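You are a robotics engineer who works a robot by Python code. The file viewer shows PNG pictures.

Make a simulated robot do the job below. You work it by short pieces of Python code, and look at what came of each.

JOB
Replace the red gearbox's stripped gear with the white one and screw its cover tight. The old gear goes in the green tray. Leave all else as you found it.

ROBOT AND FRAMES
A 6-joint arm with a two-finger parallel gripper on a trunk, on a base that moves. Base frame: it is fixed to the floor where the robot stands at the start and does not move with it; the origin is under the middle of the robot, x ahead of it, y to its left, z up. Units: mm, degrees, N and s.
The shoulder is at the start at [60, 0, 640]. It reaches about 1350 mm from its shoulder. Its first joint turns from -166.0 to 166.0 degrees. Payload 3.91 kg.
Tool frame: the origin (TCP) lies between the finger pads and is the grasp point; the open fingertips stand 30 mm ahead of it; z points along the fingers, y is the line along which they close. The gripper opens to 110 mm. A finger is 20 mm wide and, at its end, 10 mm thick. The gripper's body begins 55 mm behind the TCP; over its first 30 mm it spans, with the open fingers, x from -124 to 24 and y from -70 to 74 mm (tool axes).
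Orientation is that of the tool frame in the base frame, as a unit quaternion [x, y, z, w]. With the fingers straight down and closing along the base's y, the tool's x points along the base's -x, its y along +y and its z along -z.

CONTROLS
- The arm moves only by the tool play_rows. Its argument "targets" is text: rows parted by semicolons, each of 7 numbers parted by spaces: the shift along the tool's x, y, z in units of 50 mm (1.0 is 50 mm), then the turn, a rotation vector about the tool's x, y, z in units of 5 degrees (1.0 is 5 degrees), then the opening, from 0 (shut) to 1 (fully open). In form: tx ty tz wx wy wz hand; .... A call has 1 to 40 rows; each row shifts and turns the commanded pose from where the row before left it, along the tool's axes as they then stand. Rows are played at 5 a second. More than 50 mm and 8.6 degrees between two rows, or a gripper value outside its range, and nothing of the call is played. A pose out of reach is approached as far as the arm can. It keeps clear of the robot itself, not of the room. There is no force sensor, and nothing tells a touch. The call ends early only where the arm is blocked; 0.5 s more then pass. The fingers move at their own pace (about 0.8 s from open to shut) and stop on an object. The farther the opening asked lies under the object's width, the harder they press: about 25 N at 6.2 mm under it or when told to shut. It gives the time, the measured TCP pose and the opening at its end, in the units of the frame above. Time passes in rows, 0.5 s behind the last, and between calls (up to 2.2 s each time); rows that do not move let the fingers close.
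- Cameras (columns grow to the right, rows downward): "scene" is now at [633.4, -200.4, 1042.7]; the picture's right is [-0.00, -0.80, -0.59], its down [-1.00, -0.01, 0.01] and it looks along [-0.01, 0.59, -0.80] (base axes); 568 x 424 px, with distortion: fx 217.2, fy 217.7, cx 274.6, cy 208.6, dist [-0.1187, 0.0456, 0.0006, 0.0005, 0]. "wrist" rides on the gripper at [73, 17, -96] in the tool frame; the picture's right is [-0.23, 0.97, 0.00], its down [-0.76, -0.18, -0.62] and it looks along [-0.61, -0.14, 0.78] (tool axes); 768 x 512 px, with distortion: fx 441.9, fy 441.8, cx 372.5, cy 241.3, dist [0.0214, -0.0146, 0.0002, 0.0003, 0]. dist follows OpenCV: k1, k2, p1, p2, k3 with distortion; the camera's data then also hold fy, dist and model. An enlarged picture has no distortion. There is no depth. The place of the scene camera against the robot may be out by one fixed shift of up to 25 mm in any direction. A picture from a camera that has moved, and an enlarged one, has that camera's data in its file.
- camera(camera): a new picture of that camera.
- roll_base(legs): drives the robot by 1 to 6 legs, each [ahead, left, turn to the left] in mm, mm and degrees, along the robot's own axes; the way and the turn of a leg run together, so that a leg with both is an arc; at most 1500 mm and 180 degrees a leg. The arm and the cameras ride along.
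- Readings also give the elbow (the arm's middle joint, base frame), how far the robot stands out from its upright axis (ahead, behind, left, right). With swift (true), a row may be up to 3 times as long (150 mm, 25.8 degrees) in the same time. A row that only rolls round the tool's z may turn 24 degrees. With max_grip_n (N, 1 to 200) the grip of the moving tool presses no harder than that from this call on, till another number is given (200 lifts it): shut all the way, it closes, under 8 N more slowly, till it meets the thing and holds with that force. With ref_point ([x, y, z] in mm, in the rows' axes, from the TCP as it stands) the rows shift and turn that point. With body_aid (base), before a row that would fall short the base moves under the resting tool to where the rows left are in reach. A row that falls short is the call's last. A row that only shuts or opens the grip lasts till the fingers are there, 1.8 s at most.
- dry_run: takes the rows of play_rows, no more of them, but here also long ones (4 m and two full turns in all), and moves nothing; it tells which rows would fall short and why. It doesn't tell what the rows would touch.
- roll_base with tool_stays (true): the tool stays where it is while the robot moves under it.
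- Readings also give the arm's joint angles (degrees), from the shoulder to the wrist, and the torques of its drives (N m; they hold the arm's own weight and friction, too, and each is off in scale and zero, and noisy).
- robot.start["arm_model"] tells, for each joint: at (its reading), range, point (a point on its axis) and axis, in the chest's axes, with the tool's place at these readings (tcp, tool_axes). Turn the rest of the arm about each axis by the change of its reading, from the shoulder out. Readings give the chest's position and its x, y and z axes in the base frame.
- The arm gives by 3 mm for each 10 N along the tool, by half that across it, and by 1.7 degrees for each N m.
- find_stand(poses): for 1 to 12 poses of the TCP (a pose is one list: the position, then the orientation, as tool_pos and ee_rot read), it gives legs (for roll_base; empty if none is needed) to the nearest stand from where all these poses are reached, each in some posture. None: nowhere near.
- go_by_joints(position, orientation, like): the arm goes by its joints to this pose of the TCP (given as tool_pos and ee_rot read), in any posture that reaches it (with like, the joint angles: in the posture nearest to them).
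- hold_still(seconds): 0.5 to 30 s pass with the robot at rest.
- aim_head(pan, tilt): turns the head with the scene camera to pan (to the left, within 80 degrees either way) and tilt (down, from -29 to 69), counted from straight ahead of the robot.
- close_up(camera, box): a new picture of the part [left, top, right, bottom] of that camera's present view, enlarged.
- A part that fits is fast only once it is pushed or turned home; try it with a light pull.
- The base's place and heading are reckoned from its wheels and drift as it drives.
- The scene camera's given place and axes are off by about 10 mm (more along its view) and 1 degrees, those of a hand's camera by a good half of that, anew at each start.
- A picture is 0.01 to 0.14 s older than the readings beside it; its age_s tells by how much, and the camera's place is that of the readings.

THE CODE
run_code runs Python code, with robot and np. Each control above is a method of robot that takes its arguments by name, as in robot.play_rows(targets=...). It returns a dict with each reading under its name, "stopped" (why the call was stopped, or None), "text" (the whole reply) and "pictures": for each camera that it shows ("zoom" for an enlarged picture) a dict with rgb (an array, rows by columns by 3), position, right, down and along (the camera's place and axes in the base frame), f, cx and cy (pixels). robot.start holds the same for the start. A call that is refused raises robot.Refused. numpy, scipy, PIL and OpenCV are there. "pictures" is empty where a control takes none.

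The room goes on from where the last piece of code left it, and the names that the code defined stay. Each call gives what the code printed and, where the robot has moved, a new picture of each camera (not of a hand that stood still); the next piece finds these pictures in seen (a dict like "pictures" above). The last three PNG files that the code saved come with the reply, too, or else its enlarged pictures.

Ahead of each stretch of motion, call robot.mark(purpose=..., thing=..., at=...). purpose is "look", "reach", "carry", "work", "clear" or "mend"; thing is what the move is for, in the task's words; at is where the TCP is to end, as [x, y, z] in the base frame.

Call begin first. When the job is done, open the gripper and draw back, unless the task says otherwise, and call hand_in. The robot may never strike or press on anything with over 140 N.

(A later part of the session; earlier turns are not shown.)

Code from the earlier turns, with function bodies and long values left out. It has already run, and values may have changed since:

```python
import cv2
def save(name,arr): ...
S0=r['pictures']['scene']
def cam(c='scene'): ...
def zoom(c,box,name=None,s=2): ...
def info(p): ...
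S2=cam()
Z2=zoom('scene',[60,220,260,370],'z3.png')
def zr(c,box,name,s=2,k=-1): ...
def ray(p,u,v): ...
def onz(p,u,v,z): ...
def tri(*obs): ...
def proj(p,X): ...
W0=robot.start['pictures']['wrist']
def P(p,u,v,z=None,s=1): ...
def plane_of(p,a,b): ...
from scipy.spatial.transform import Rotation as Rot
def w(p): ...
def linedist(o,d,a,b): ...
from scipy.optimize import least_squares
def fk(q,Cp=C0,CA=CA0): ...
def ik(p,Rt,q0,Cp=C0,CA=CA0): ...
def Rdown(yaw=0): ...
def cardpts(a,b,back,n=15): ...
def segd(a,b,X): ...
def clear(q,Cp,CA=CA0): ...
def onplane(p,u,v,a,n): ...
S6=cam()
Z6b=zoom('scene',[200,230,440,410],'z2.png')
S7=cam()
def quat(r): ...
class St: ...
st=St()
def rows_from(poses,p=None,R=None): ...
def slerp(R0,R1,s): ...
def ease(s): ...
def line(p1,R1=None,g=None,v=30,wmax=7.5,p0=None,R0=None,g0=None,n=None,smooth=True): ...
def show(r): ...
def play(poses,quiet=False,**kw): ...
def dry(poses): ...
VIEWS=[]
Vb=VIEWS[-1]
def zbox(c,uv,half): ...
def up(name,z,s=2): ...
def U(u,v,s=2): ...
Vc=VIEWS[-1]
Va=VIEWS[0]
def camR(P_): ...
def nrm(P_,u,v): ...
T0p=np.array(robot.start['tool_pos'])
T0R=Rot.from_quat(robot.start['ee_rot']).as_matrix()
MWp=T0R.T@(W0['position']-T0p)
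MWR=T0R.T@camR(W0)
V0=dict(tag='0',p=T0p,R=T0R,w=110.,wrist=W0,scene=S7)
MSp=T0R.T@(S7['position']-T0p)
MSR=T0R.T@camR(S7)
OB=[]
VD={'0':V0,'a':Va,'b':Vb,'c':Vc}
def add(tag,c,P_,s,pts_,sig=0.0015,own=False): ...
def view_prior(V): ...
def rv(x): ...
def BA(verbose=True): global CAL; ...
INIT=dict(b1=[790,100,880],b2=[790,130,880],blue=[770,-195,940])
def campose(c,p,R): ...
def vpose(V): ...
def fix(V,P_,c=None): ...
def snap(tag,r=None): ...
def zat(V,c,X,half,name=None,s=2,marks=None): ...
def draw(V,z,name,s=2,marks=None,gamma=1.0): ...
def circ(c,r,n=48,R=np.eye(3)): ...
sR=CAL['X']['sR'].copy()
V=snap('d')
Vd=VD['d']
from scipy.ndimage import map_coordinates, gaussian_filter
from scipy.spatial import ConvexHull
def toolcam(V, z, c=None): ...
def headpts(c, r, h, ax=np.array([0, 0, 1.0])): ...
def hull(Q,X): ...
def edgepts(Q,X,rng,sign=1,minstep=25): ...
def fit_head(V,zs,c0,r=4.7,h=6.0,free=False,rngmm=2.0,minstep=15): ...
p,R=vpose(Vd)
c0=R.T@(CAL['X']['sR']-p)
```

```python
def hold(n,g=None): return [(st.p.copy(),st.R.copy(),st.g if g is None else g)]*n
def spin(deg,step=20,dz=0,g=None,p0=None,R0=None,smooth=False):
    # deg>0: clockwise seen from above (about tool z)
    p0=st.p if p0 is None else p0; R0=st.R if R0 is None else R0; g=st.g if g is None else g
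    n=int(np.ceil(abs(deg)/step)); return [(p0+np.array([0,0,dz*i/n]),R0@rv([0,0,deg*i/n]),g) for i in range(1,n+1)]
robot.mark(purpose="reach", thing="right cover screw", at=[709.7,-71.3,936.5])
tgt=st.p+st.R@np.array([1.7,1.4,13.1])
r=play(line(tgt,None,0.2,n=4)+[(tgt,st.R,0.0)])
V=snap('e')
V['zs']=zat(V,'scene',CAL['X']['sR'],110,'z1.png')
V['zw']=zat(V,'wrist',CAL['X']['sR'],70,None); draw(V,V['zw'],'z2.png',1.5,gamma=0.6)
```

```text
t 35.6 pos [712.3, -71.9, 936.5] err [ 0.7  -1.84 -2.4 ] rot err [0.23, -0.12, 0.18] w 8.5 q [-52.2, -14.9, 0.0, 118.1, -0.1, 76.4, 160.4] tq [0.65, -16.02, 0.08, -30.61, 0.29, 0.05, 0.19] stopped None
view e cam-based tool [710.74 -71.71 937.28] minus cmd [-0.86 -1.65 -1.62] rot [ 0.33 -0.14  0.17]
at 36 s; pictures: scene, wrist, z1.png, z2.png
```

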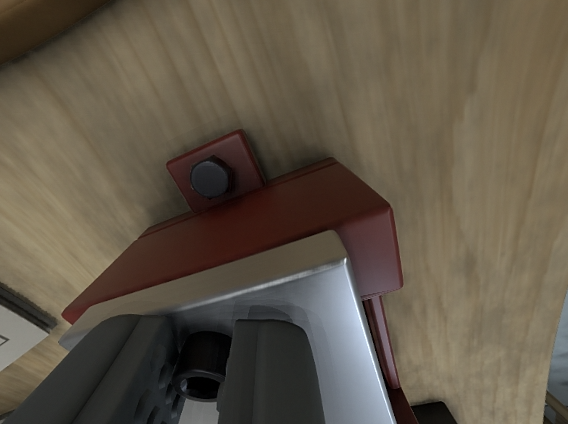

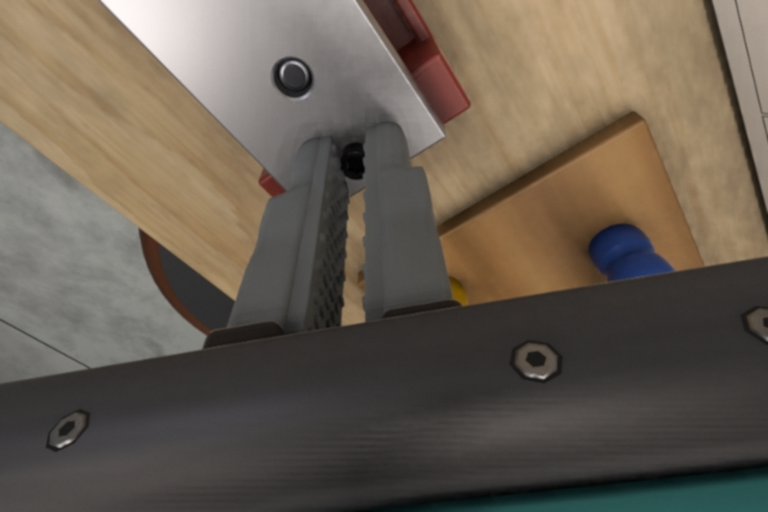

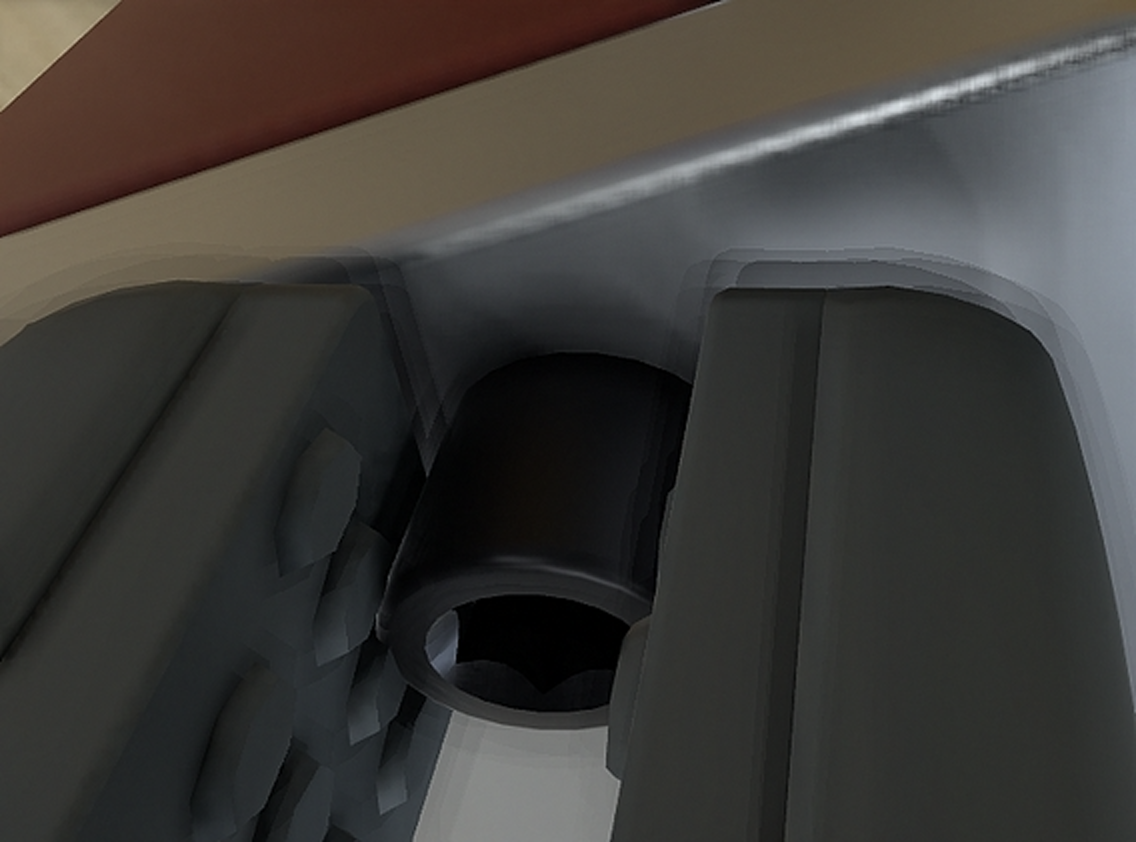

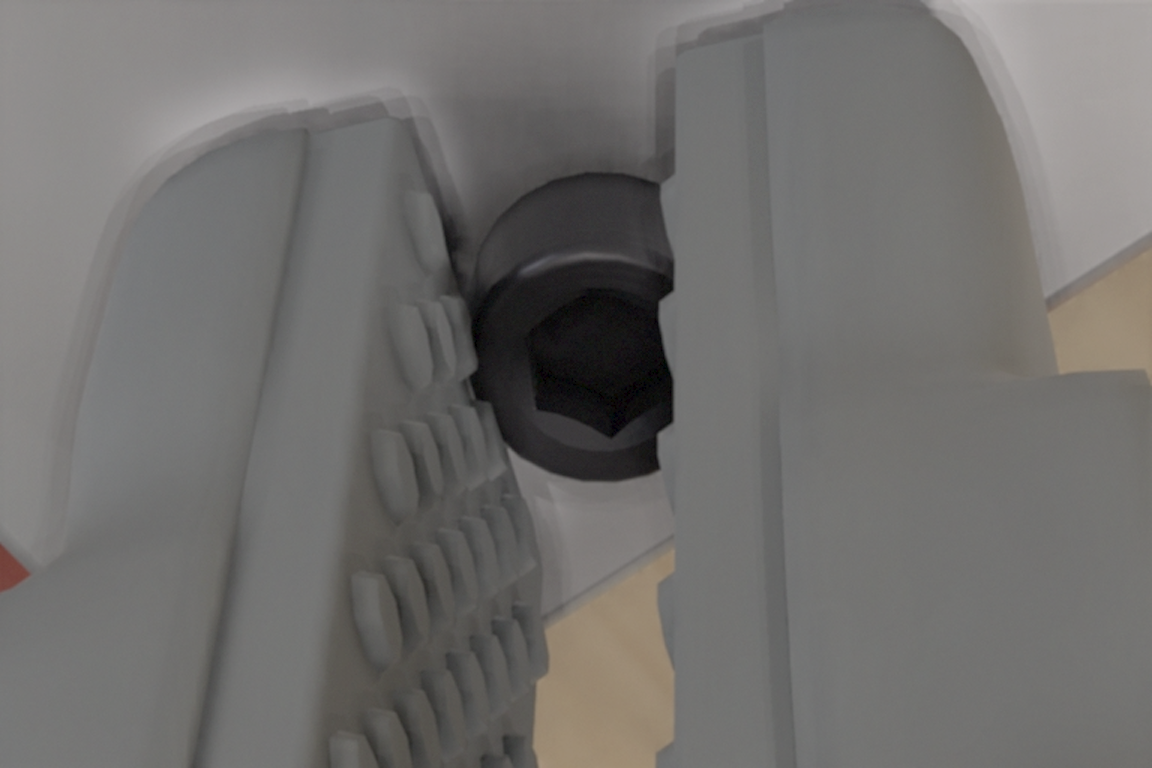

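```python
robot.mark(purpose="work", thing="right cover screw", at=[709.7,-71.3,936.5])
r=play(spin(-30,10))
V=snap('f')
V['zs']=zat(V,'scene',CAL['X']['sR'],110,'z1.png')
V['zw']=zat(V,'wrist',CAL['X']['sR'],70,None); draw(V,V['zw'],'z2.png',1.5,gamma=0.6)
```

```text
t 36.7 pos [712.6, -71.8, 936.6] err [ 1.   -1.74 -2.3 ] rot err [0.09, -0.07, 0.09] w 8.5 q [-52.1, -14.8, 0.0, 118.0, 0.0, 76.6, 130.5] tq [0.62, -13.56, 0.32, -31.27, 0.41, -0.26, 0.19] stopped None
view f cam-based tool [710.16 -71.26 936.9 ] minus cmd [-1.44 -1.21 -2.  ] rot [0.12 0.09 0.14]
at 37 s; pictures: scene, wrist, z1.png, z2.png
```

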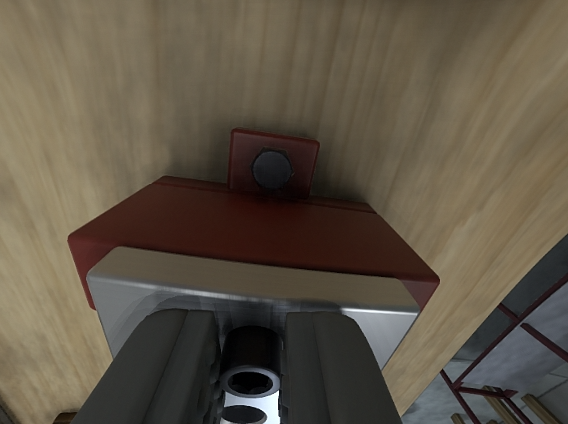

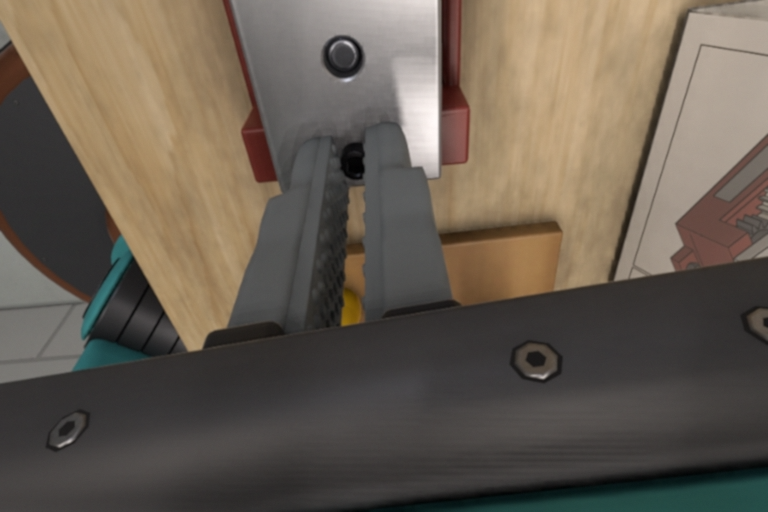

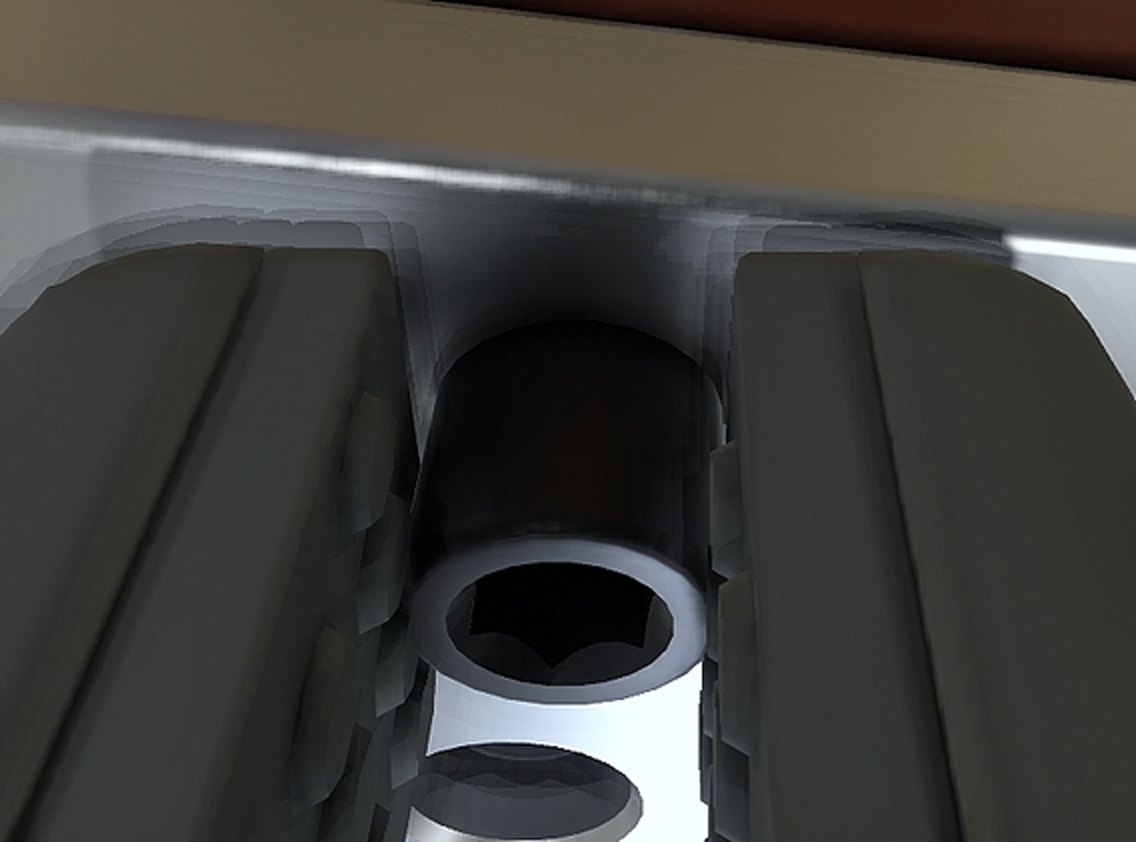

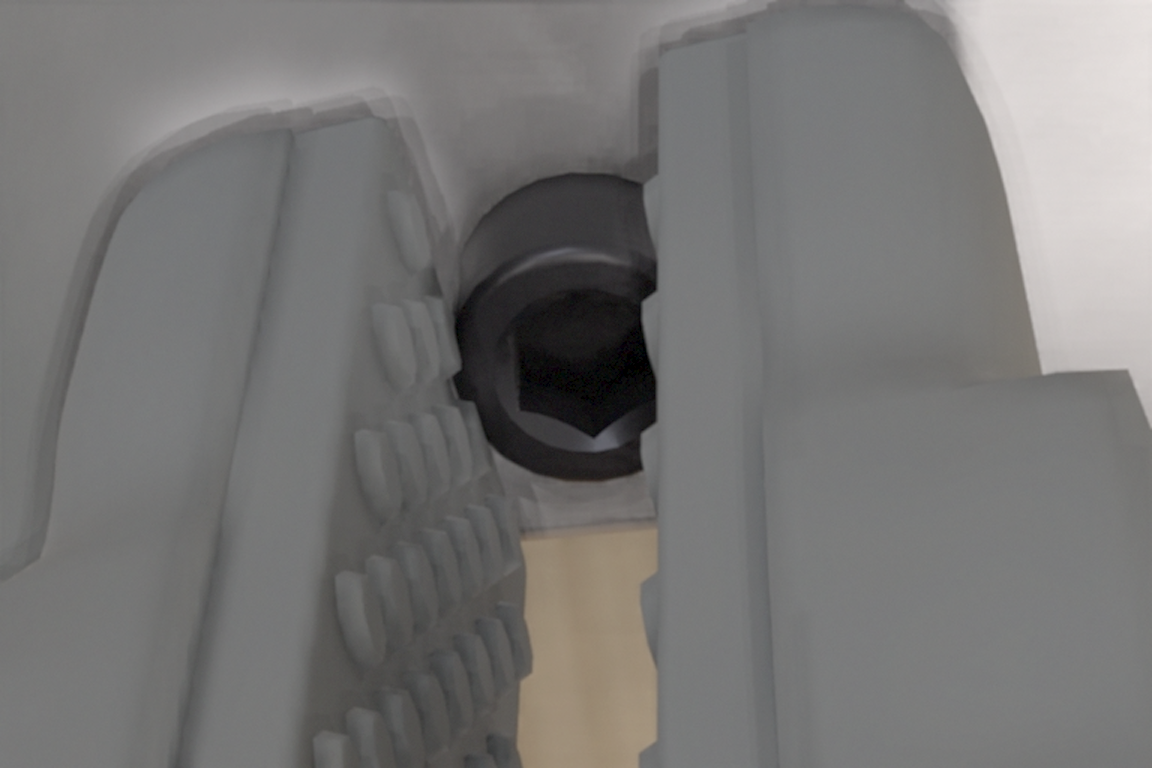

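```python
TURN={'R':30.0}
r=play(spin(-295,23)); TURN['R']+=295
V=snap('g')
V['zw']=zat(V,'wrist',CAL['X']['sR'],70,None); draw(V,V['zw'],'z2.png',1.5,gamma=0.6)
V['zs']=zat(V,'scene',CAL['X']['sR'],110,'z1.png')
```

```text
t 39.7 pos [710.8, -71.0, 938.5] err [-0.8  -0.94 -0.4 ] rot err [0.07, -0.22, 0.2] w 8.5 q [-52.3, -14.8, 0.0, 118.0, -0.2, 76.6, -164.4] tq [1.27, -13.29, 0.55, -27.93, 0.1, -0.29, 0.18] stopped None
view g cam-based tool [711.08 -71.34 938.24] minus cmd [-0.52 -1.28 -0.66] rot [ 0.08 -0.22  0.22]
at 40 s; pictures: scene, wrist, z2.png, z1.png
```

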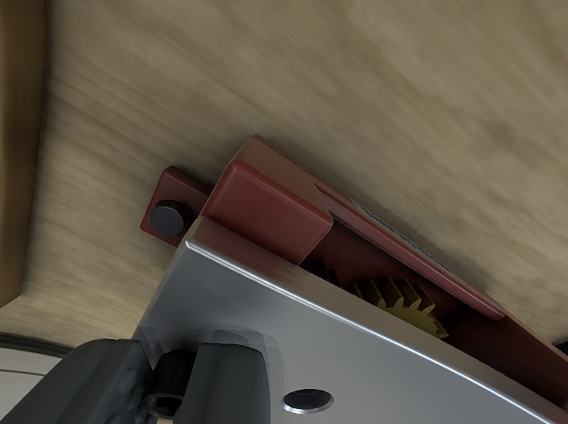

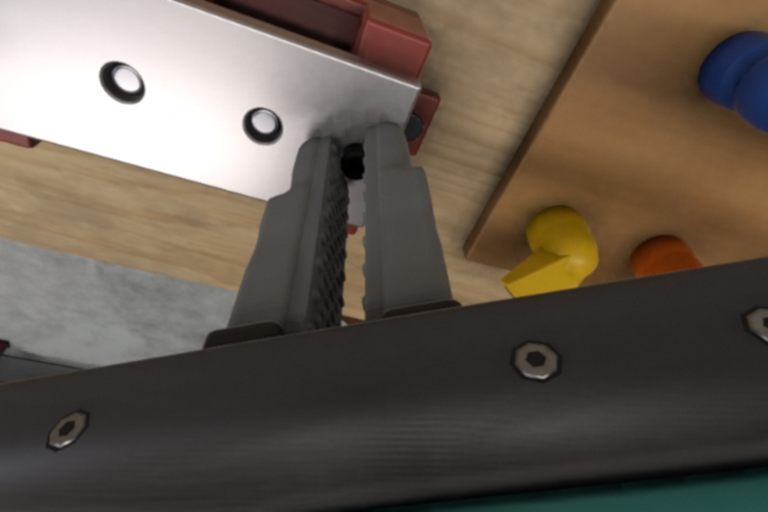

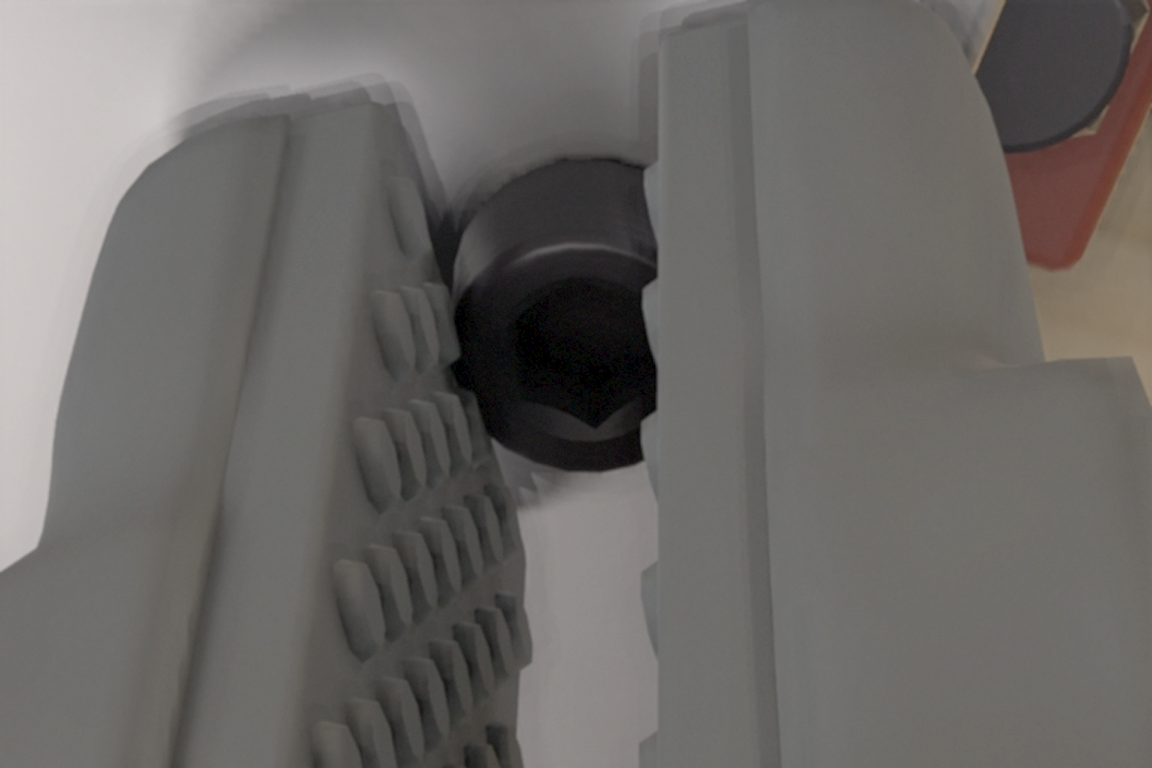

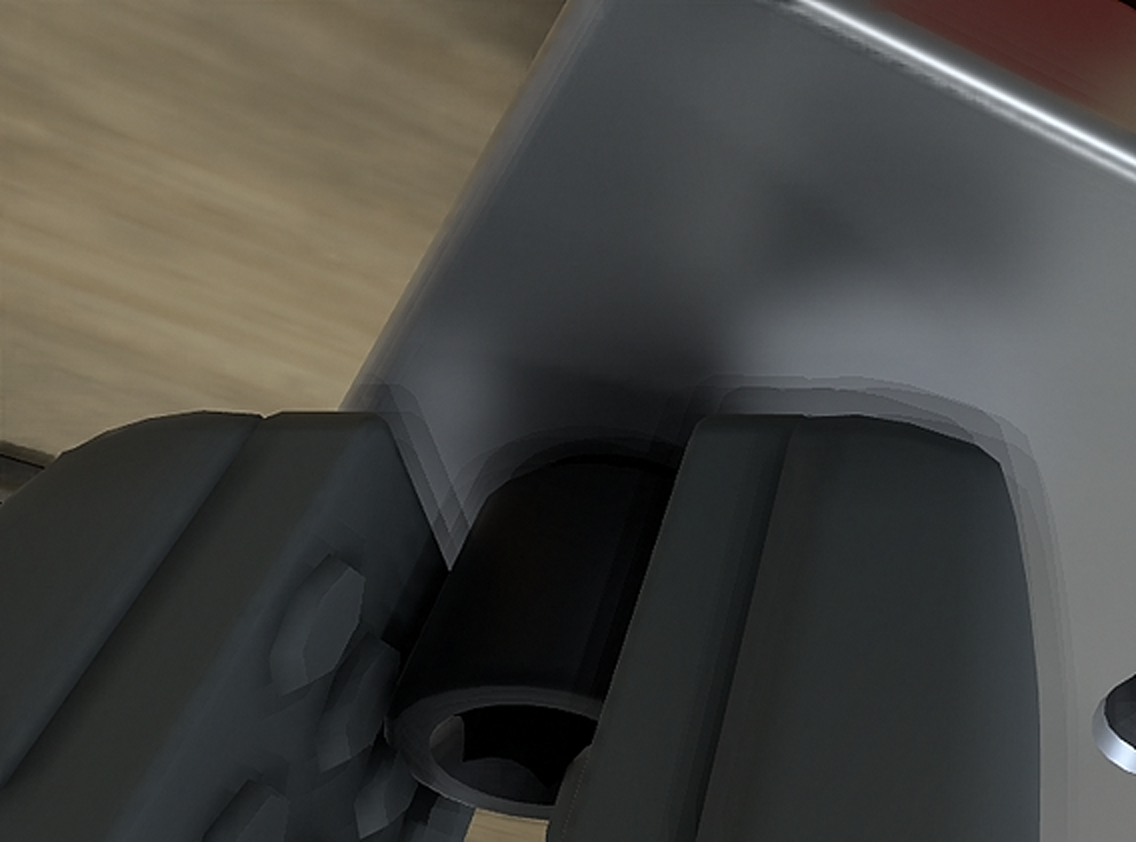

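```python
Vg=VD['g']
Vg['zw2']=zoom('wrist',[80,0,470,260],'z1.png',s=1.5)
Vg['zs2']=zoom('scene',[120,130,520,424],'z2.png')
```

```text
at 40 s; pictures: z1.png, z2.png
```

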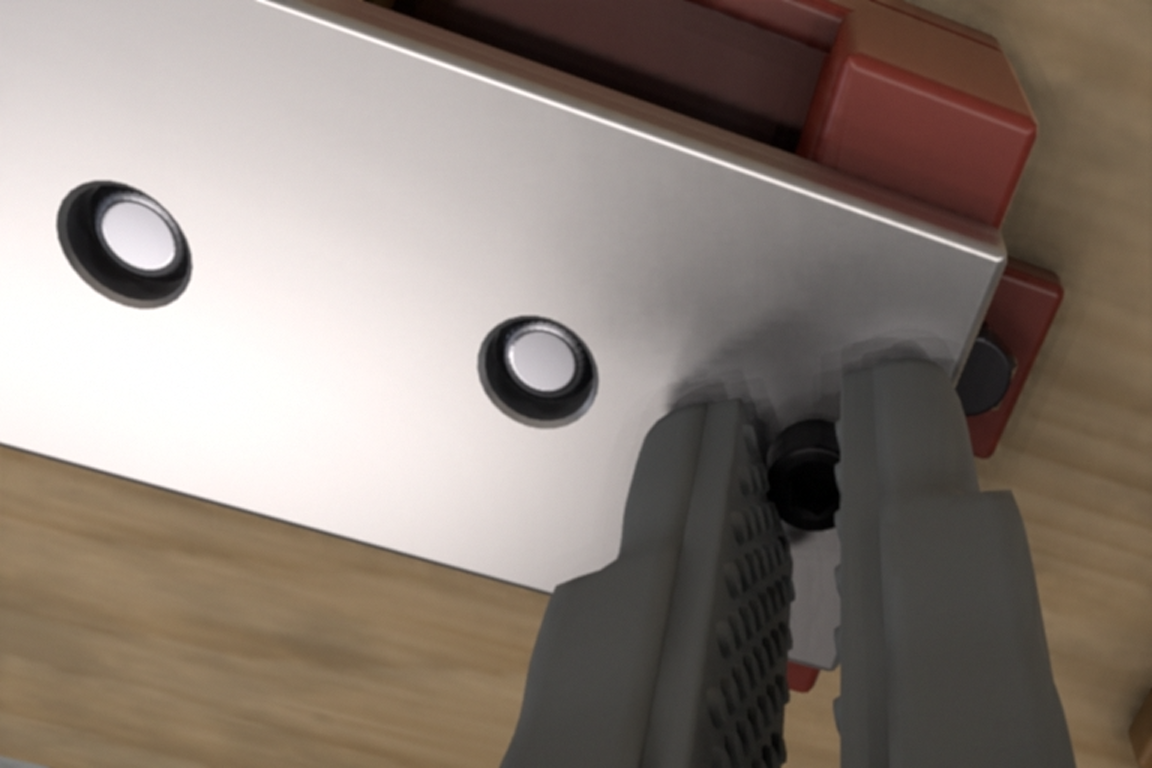

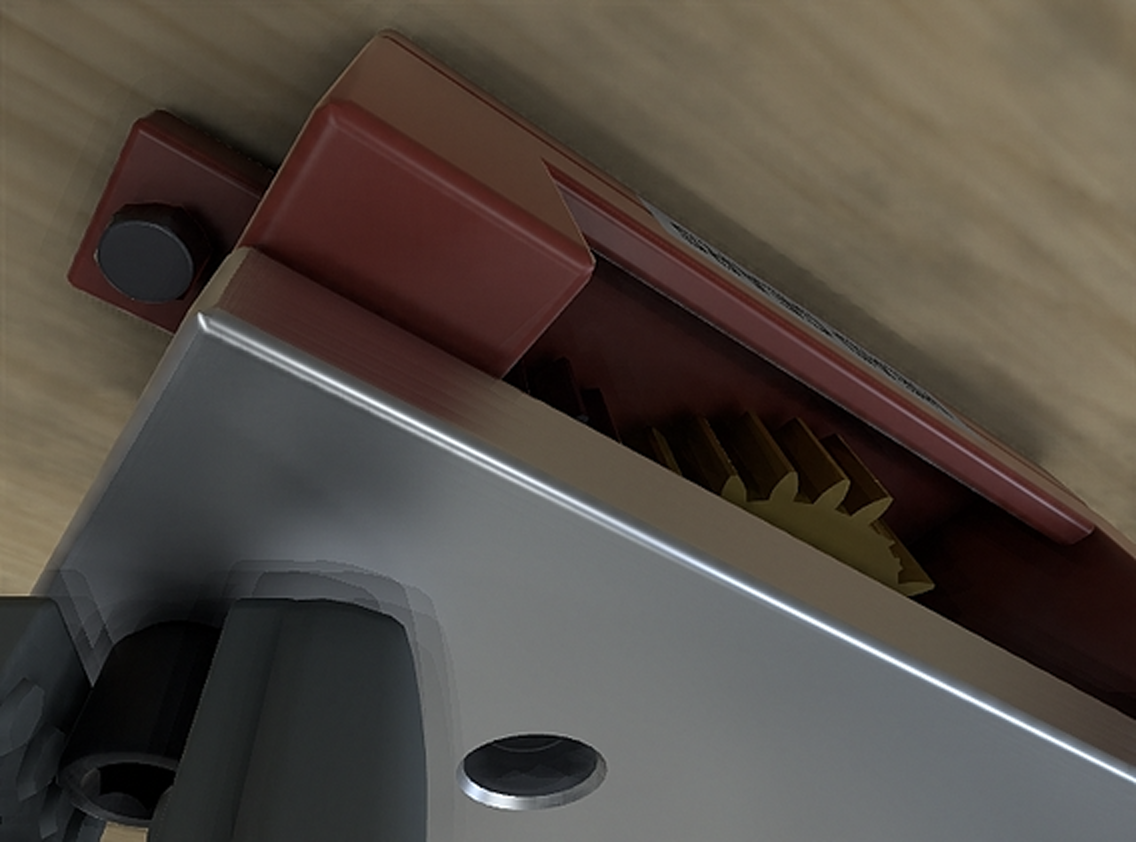

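```python
add('g','wrist',Vg['zw2'],1.5,dict(h1=(538,371.5),h2=(124.5,244),cBR=(1001,260),hBR=(1034,128)),0.001)
add('g','scene',Vg['zs2'],2,dict(h1=(532,773),cFR=(202,317),hFR=(330,104),bolt=(144,261)),0.003)
add('g','scene',Vg['zs'],2,{'F-+':(385,414),'F--':(700,418)},0.004)
Vf=VD['f']; Ve=VD['e']
add('f','scene',Vf['zs'],2,{'F-+':(386,251),'F--':(740,255),'sR':(559,622),'h1':(522,795)},0.004)
add('f','wrist',Vf['zw'],1.5,{'F+-':(381,118),'F++':(660,52),'sR':(577,365)},0.001)
add('f','wrist',Vf['wrist'],1,{'h1':(342.5,56.5),'hBR':(468,162),'hFR':(256,181)},0.002)
add('f','scene',Vf['scene'],1,{'bolt':(271,170),'hBR':(69,238),'hFR':(439,279),'cBR':(88,275),'cFR':(419,311)},0.005)
robot.mark(purpose="work", thing="right cover screw", at=[709.7,-71.3,938])
r=play(hold(1,0.17)+spin(330,23.6,g=0.17))
V=snap('h')
V['zs']=zat(V,'scene',CAL['X']['sR'],110,'z1.png')
V['zw']=zat(V,'wrist',CAL['X']['sR'],135,'z2.png',s=1.5)
BA()
```

```text
t 43.5 pos [711.7, -70.2, 937.2] err [ 0.1  -0.14 -1.7 ] rot err [-0.13, -0.22, -0.0] w 18.3 q [-52.3, -14.7, 0.0, 118.0, -0.4, 76.5, 165.9] tq [1.56, -14.16, 0.59, -30.99, 0.12, 0.02, 0.18] stopped None
view h cam-based tool [711.66 -71.17 936.74] minus cmd [ 0.06 -1.11 -2.16] rot [-0.01 -0.28 -0.09]
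mw [-11.77   0.77   5.16   0.31   0.41   0.32] +- [0.39 0.29 0.43 0.15 0.12 0.13]
ms [ 3.86  3.11  4.64  0.23  0.83 -0.78] +- [0.12 0.38 0.59 0.12 0.1  0.08]
d [-2.36 13.77 -7.61] +- [0.09 0.08 0.7 ]
drift [ 5.74 -3.41  0.46] +- [0.68 0.69 0.15]
fx 9.32 +- 0.07
fy 0.78 +- 0.05
0 [ 0.08 -0.38 -0.1  -0.02 -0.01 -0.03]
a [-0.06  0.37  0.33 -0.01 -0.02 -0.02]
b [-0.17  0.31 -0.56  0.    0.01  0.07]
c [ 0.68 -0.46 -0.26  0.01 -0.01  0.05]
d [ 0.3   0.59  0.59 -0.03 -0.01 -0.03]
f [ 0.14 -0.36  0.45  0.01  0.03 -0.05]
g [-1.27 -0.04 -0.44  0.03  0.01 -0.05]
b1 [795.38 121.49 872.52] [1.13 2.37 1.47]
b2 [793.71 156.89 872.84] [1.2  2.9  1.58]
blue [ 777.39 -185.8   940.8 ] [0.66 0.64 0.82]
bolt [711.83 -91.19 870.43] [0.37 0.35 0.52]
cBL [725.08  46.28 906.12] [0.51 2.45 2.03]
cBR [736.06 -79.29 905.42] [0.34 0.32 0.33]
cFL [674.93  43.13 904.78] [0.78 1.87 1.56]
cFR [685.71 -83.5  905.34] [0.34 0.32 0.33]
h1 [707.7  -42.47 905.44] [0.34 0.33 0.33]
h2 [704.45  -4.2  905.4 ] [0.39 0.45 0.47]
hBR [746.12 -78.38 897.06] [0.36 0.33 0.37]
hFR [675.73 -84.39 897.14] [0.35 0.33 0.37]
sL [701.37  34.92 911.11] [0.54 1.46 1.22]
sR [710.08 -71.23 911.77] [0.33 0.31 0.31]
rms 0.5590411917264537
at 43 s; pictures: scene, wrist, z1.png, z2.png
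```

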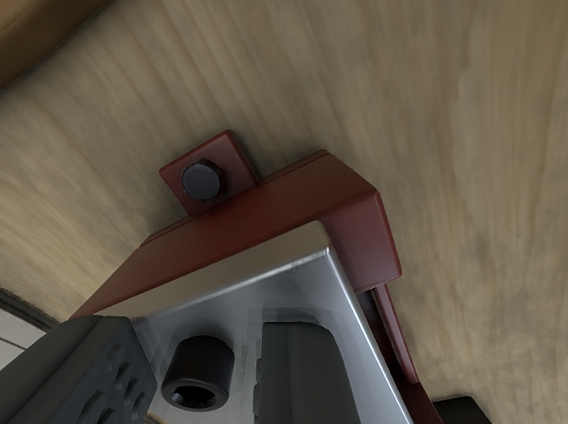

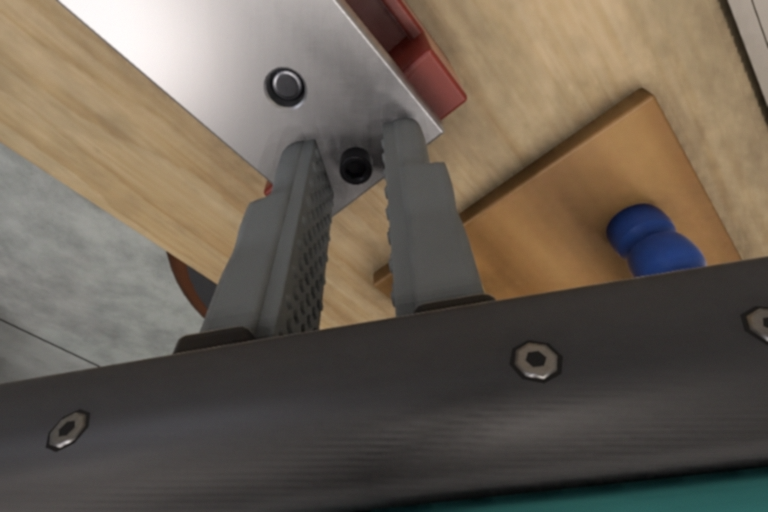

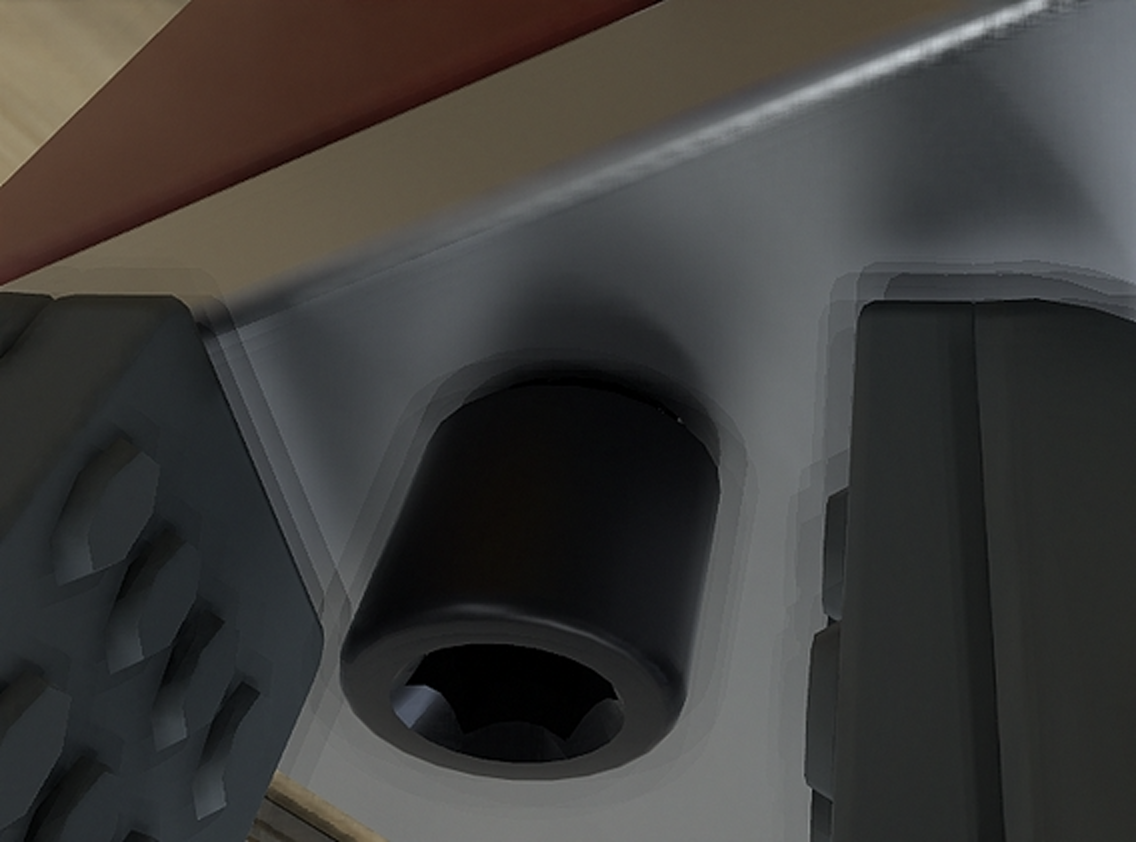

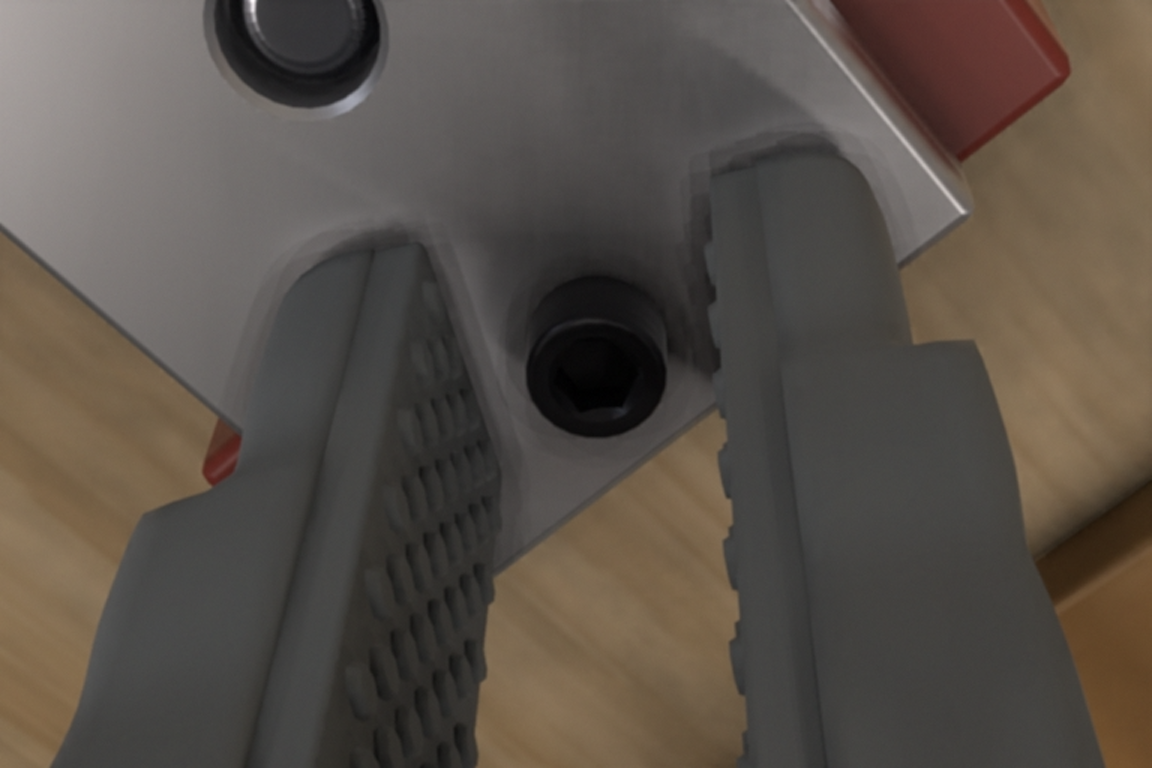

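```python
Vh=VD['h']
add('h','wrist',Vh['zw'],1.5,dict(h1=(295,33),cBR=(968,212),hBR=(1068,71)),0.001)
add('h','scene',Vh['scene'],1,dict(cFR=(330,249),hFR=(379,192),bolt=(201,181)),0.005)
add('h','scene',Vh['zs'],2,{'F-+':(183,299),'F--':(863,305),'F++':(323,640),'sRh':(510,702)},0.004)
add('h','wrist',Vh['zw'],1.5,dict(sRh=(595,379)),0.001)
INIT['sRh']=[710,-71,913]
BA(False); print(CAL['X']['sR'],CAL['X']['sRh'])
def head_world(V,Xw,**kw):
    p,R=vpose(V); x=fit_head(V,[V['zs'],V['zw']],R.T@(np.array(Xw)-p),r=4.85,**kw); print('world',p+R@x[:3]); return x[:3]
head_world(Vd,CAL['X']['sR']); xh=head_world(Vh,CAL['X']['sRh'])
```

```text
[710.27 -71.31 911.82] [710.33 -71.25 912.34]
head in tool [ 1.62  1.39 37.96  4.85  6.  ] n [90, 70] med res 0.022
world [710.35 -71.22 911.91]
head in tool [-0.56 -0.33 24.11  4.85  6.  ] n [74, 49] med res 0.023
world [710.34 -71.26 912.4 ]
at 43 s; pictures: none, as the robot has not moved
```

```python
GO=0.16
def shifted(d,g=None): return [(st.p+np.array(d,float),st.R.copy(),st.g if g is None else g)]
def stroke_out(which,dz=0.9,back=True,deg=330,dxy=(0,0)):
    p=st.p+st.R@np.array([dxy[0],dxy[1],0]); R=st.R
    seq=[(p,R,0.0)] if not any(dxy) else [(p,R,st.g),(p,R,0.0)]
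    p=p+np.array([0,0,dz]); seq+=[(p,R,0.0)]
    seq+=spin(-deg,23.6,p0=p,R0=R,g=0.0); R=seq[-1][1]
    if back: seq+=[(p,R,GO)]+spin(deg,23.6,p0=p,R0=R,g=GO)
    TURN[which]+=deg
    return play(seq)
stroke_out('R',0.7,dxy=(-0.4,-0.3)); stroke_out('R',0.7)
V=snap('i')
X0=CAL['X']['sRh']+[0,0,1.5]
V['zs']=zat(V,'scene',X0,110,'z1.png')
V['zw']=zat(V,'wrist',X0,135,'z2.png',s=1.5)
x=head_world(V,X0)
```

```text
t 50.8 pos [711.3, -71.9, 938.2] err [ 0.14 -1.59 -1.4 ] rot err [0.06, -0.1, -0.26] w 17.9 q [-52.3, -14.9, 0.0, 118.1, -0.2, 76.5, 166.2] tq [1.67, -14.23, 0.51, -30.59, 0.11, 0.01, 0.19] stopped None
t 58.0 pos [710.2, -71.6, 940.3] err [-0.96 -1.29 -0.  ] rot err [0.09, -0.35, -0.16] w 18.2 q [-52.3, -15.0, 0.0, 118.0, -0.3, 76.6, 166.1] tq [1.59, -14.72, 0.33, -30.93, 0.1, -0.06, 0.2] stopped None
view i cam-based tool [709.63 -71.88 939.5 ] minus cmd [-1.54 -1.57 -0.8 ] rot [ 0.15 -0.24 -0.23]
head in tool [ 0.7   0.63 24.6   4.85  6.  ] n [74, 47] med res 0.025
world [710.58 -71.42 914.91]
at 58 s; pictures: scene, wrist, z1.png, z2.png
```

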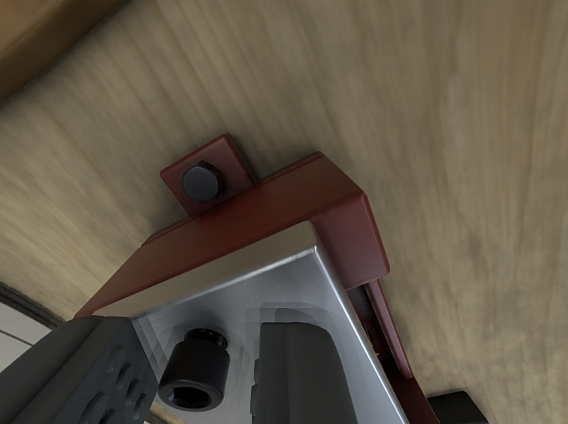

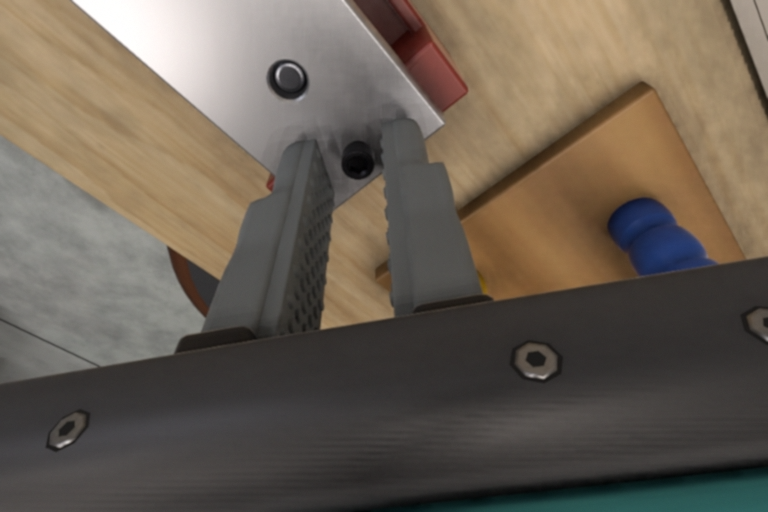

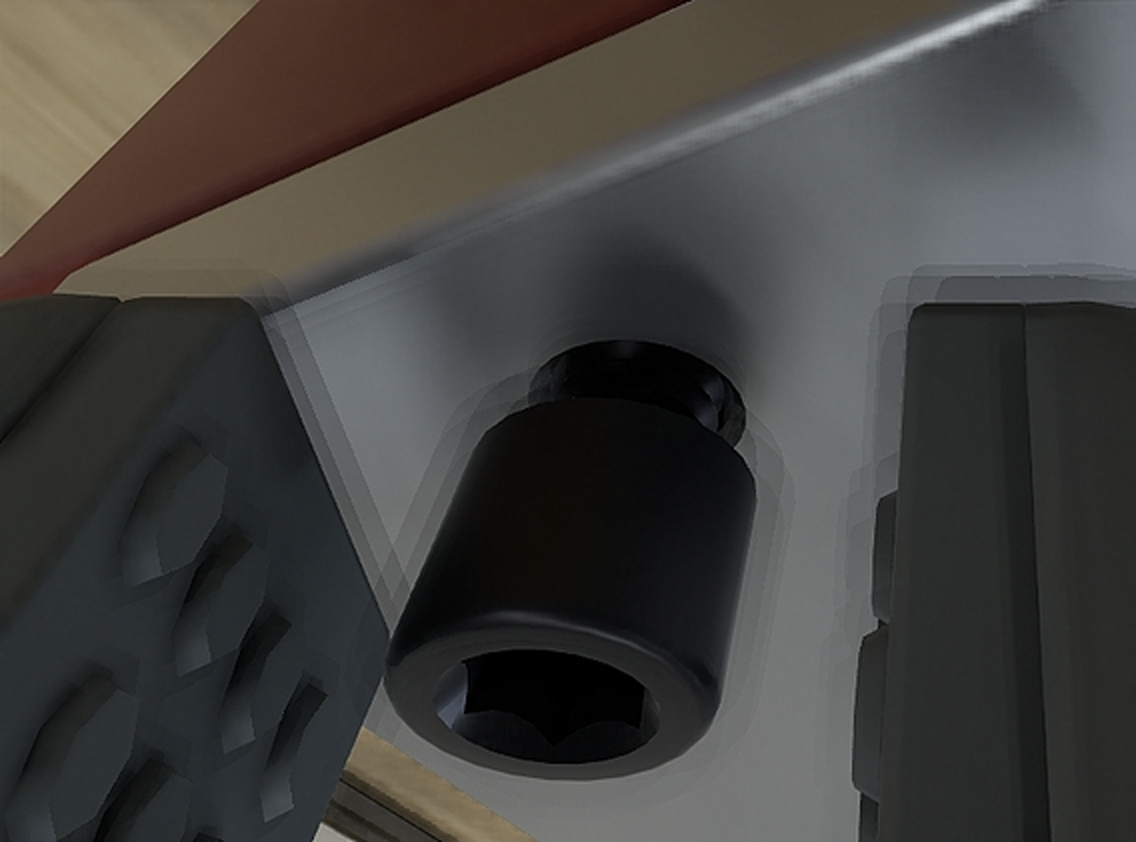

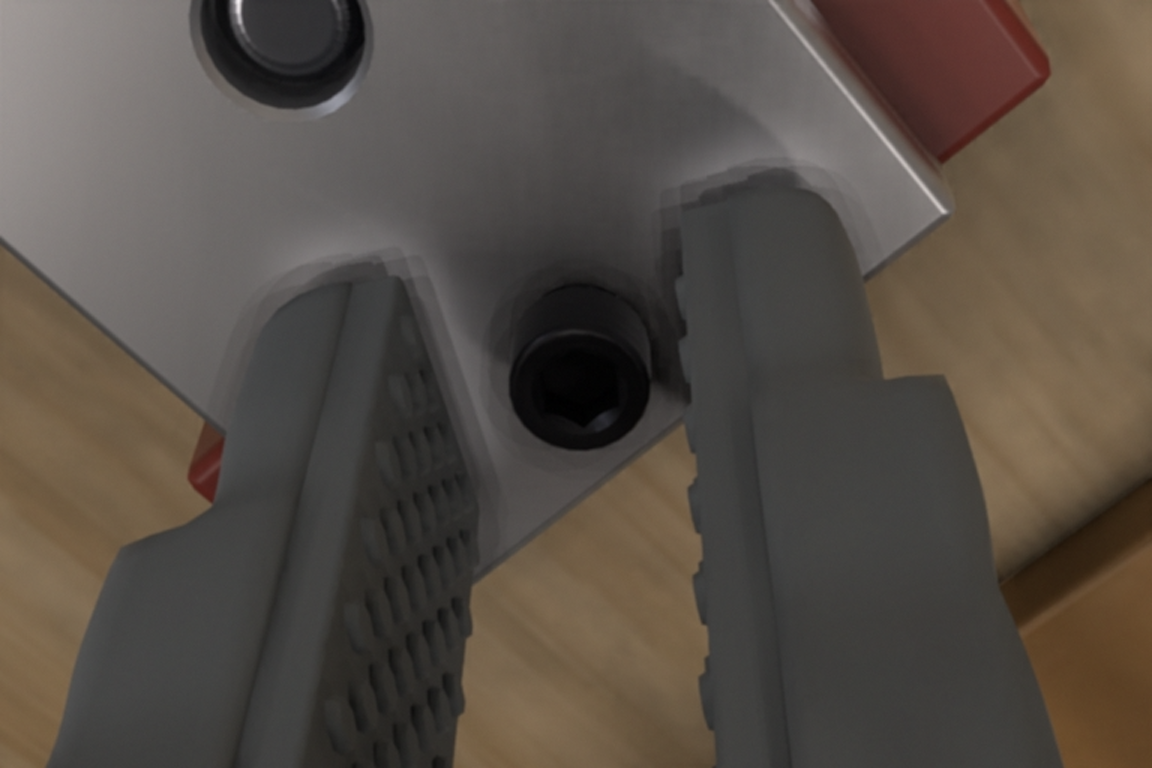

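```python
def ortho(Q,X,half,res,n=np.array([0,0,1.])):
    t=np.arange(-half,half+1e-6,res); gx,gy=np.meshgrid(t,t)
    P_=np.stack([X[0]+gx.ravel(),X[1]+gy.ravel(),np.full(gx.size,X[2])],1)
    c=P_-Q['position']; c=np.stack([c@Q['right'],c@Q['down'],c@Q['along']],1)
    if c[:,2].min()<5: return None
    x=c[:,0]/c[:,2]; y=c[:,1]/c[:,2]
    if 'dist' in Q:
        k1,k2,p1,p2,k3=Q['dist']; r2=x*x+y*y; f=1+k1*r2+k2*r2*r2
        x,y=x*f+2*p1*x*y+p2*(r2+2*x*x),y*f+p1*(r2+2*y*y)+2*p2*x*y
    u=Q['f']*x+Q['cx']; v=Q.get('fy',Q['f'])*y+Q['cy']; H,W=Q['rgb'].shape[:2]
    if u.min()<0 or v.min()<0 or u.max()>W-1 or v.max()>H-1: return None
    return cv2.remap(Q['rgb'],u.reshape(gx.shape).astype(np.float32),v.reshape(gx.shape).astype(np.float32),cv2.INTER_CUBIC)
def hp(im,res):
    g=np.log(im.astype(np.float32)+8); return np.stack([cv2.GaussianBlur(g[...,i],(0,0),0.35/res)-cv2.GaussianBlur(g[...,i],(0,0),2.0/res) for i in range(3)],2)
def match(Qr,Qc,X,half=7,search=3,res=0.2):
    a=ortho(Qr,X,half,res); b=ortho(Qc,X,half+search,res)
    if a is None or b is None: return None
    m=cv2.matchTemplate(hp(b,res),hp(a,res)[3:-3,3:-3],cv2.TM_CCOEFF_NORMED); _,mx,_,(j,i)=cv2.minMaxLoc(m)
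    if not(0<i<m.shape[0]-1 and 0<j<m.shape[1]-1): return None
    dj=(m[i,j-1]-m[i,j+1])/(2*(m[i,j-1]-2*m[i,j]+m[i,j+1])); di=(m[i-1,j]-m[i+1,j])/(2*(m[i-1,j]-2*m[i,j]+m[i+1,j]))
    c=(m.shape[0]-1)/2; return X+np.array([(j+dj-c)*res,(i+di-c)*res,0]),mx
def solve_pose(V,obs,verbose=True):
    # obs: (cam, X world, normalized xy, sigma)
    p0,R0=view_prior(V); p0=(p0+V['p'])/2
    def res(x):
        p=p0+x[:3]; R=rv(x[3:])@R0; out=list(x/[.7,.7,.7,.1,.1,.1]); C={c:campose(c,p,R) for c in ('wrist','scene')}
        for c,X,xy,sig in obs:
            cp,cR=C[c]; q=cR.T@(X-cp); out+=list((q[:2]/q[2]-xy)/sig)
        return np.array(out)
    s=least_squares(res,np.zeros(6),loss='cauchy',f_scale=2); p=p0+s.x[:3]; R=rv(s.x[3:])@R0
    CAL['T'][V['tag']]=(p,R); LOC[V['tag']]=(p,R)
    if verbose: print('located',V['tag'],p,'minus cmd',p-V['cp'],'rot',np.degrees(Rot.from_matrix(R@V['cR'].T).as_rotvec()),'n',len(obs),'res',np.abs(s.fun[6:]).reshape(-1,2).max(1).round(1))
    return p,R
LOC={}
def locate(V,refs,names,thr=0.6,verbose=True):
    obs=[]
    for c in ('wrist','scene'):
        Qc=fix(V,V[c],c)
        for n in names:
            X=CAL['X'][n] if isinstance(n,str) else np.array(n,float); best=None
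            for t in refs:
                m=match(fix(VD[t],VD[t][c],c),Qc,X)
                if m and m[1]>thr and (best is None or m[1]>best[1]): best=m
            if best:
                q=camR(Qc).T@(best[0]-Qc['position']); obs.append((c,X,q[:2]/q[2],0.001 if c=='wrist' else 0.003))
    return solve_pose(V,obs,verbose)
Vi=VD['i']
locate(Vi,['h'],['h1','cBR','hBR','cFR','hFR','bolt'])
x=head_world(Vi,X0)
```

```text
located i [709.56 -71.72 938.67] minus cmd [-1.61 -1.41 -1.63] rot [ 0.16 -0.2  -0.23] n 10 res [ 0.7  0.6  1.1 14.6 14.1 11.9  4.9  0.5  1.1  0.3]
head in tool [ 0.7   0.63 24.6   4.85  6.  ] n [75, 47] med res 0.025
world [710.5  -71.26 914.07]
at 58 s; pictures: none, as the robot has not moved
```

```python
cnt=[0]
def measure_screw(X0,refs,names,name=True):
    cnt[0]+=1; V=snap('m%d'%cnt[0])
    locate(V,refs,names,verbose=False)
    V['zs']=zat(V,'scene',X0,110,'z1.png' if name else None); V['zw']=zat(V,'wrist',X0,135,'z2.png' if name else None,s=1.5)
    p,R=vpose(V); x=fit_head(V,[V['zs'],V['zw']],R.T@(np.array(X0)-p),r=4.85)[:3]
    return p+R@x,x,V
Xs=np.array([710.4,-71.26,914.07]); LOGR=[(985,914.07)]
dxy=(0.3,0.3)
for k in range(7):
    stroke_out('R',0.92,dxy=dxy); dxy=(0,0)
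    Xn,x,V=measure_screw(Xs+[0,0,0.9],['h','i'],['h1','cBR','hBR','cFR','hFR','bolt'])
    print('turn',TURN['R'],'z',Xn,'rise',Xn[2]-Xs[2]); LOGR.append((TURN['R'],Xn[2]))
    rise=Xn[2]-Xs[2]; Xs=Xn
    if rise<0.65 or np.abs(x[:2]).max()>1.5: break
```

```text
t 65.5 pos [710.9, -71.6, 939.8] err [-0.66 -1.45 -1.42] rot err [0.09, -0.35, -0.0] w 17.2 q [-52.3, -14.9, 0.0, 117.9, -0.3, 76.6, 165.8] tq [1.31, -14.42, 0.6, -30.93, 0.01, -0.01, 0.08] stopped None
view m1 cam-based tool [710.37 -70.82 938.66] minus cmd [-1.18 -0.67 -2.56] rot [ 0.22 -0.34 -0.17]
head in tool [ 0.04 -0.29 23.88  4.85  6.  ] n [78, 58] med res 0.025
turn 1315.0 z [710.36 -71.25 914.83] rise 0.7576030879033624
t 73.0 pos [709.9, -70.7, 940.0] err [-1.66 -0.55 -2.14] rot err [0.09, -0.35, 0.16] w 17.4 q [-52.4, -14.9, 0.0, 117.9, -0.3, 76.6, 165.8] tq [1.79, -14.0, 0.23, -31.47, 0.12, -0.01, 0.21] stopped None
view m2 cam-based tool [710.45 -71.3  939.33] minus cmd [-1.11 -1.15 -2.81] rot [ 0.23 -0.23  0.08]
head in tool [-0.21  0.82 24.06  4.85  6.  ] n [77, 62] med res 0.023
turn 1645.0 z [710.56 -71.27 915.35] rise 0.5236156853945886
at 73 s; pictures: scene, wrist, z1.png, z2.png
```

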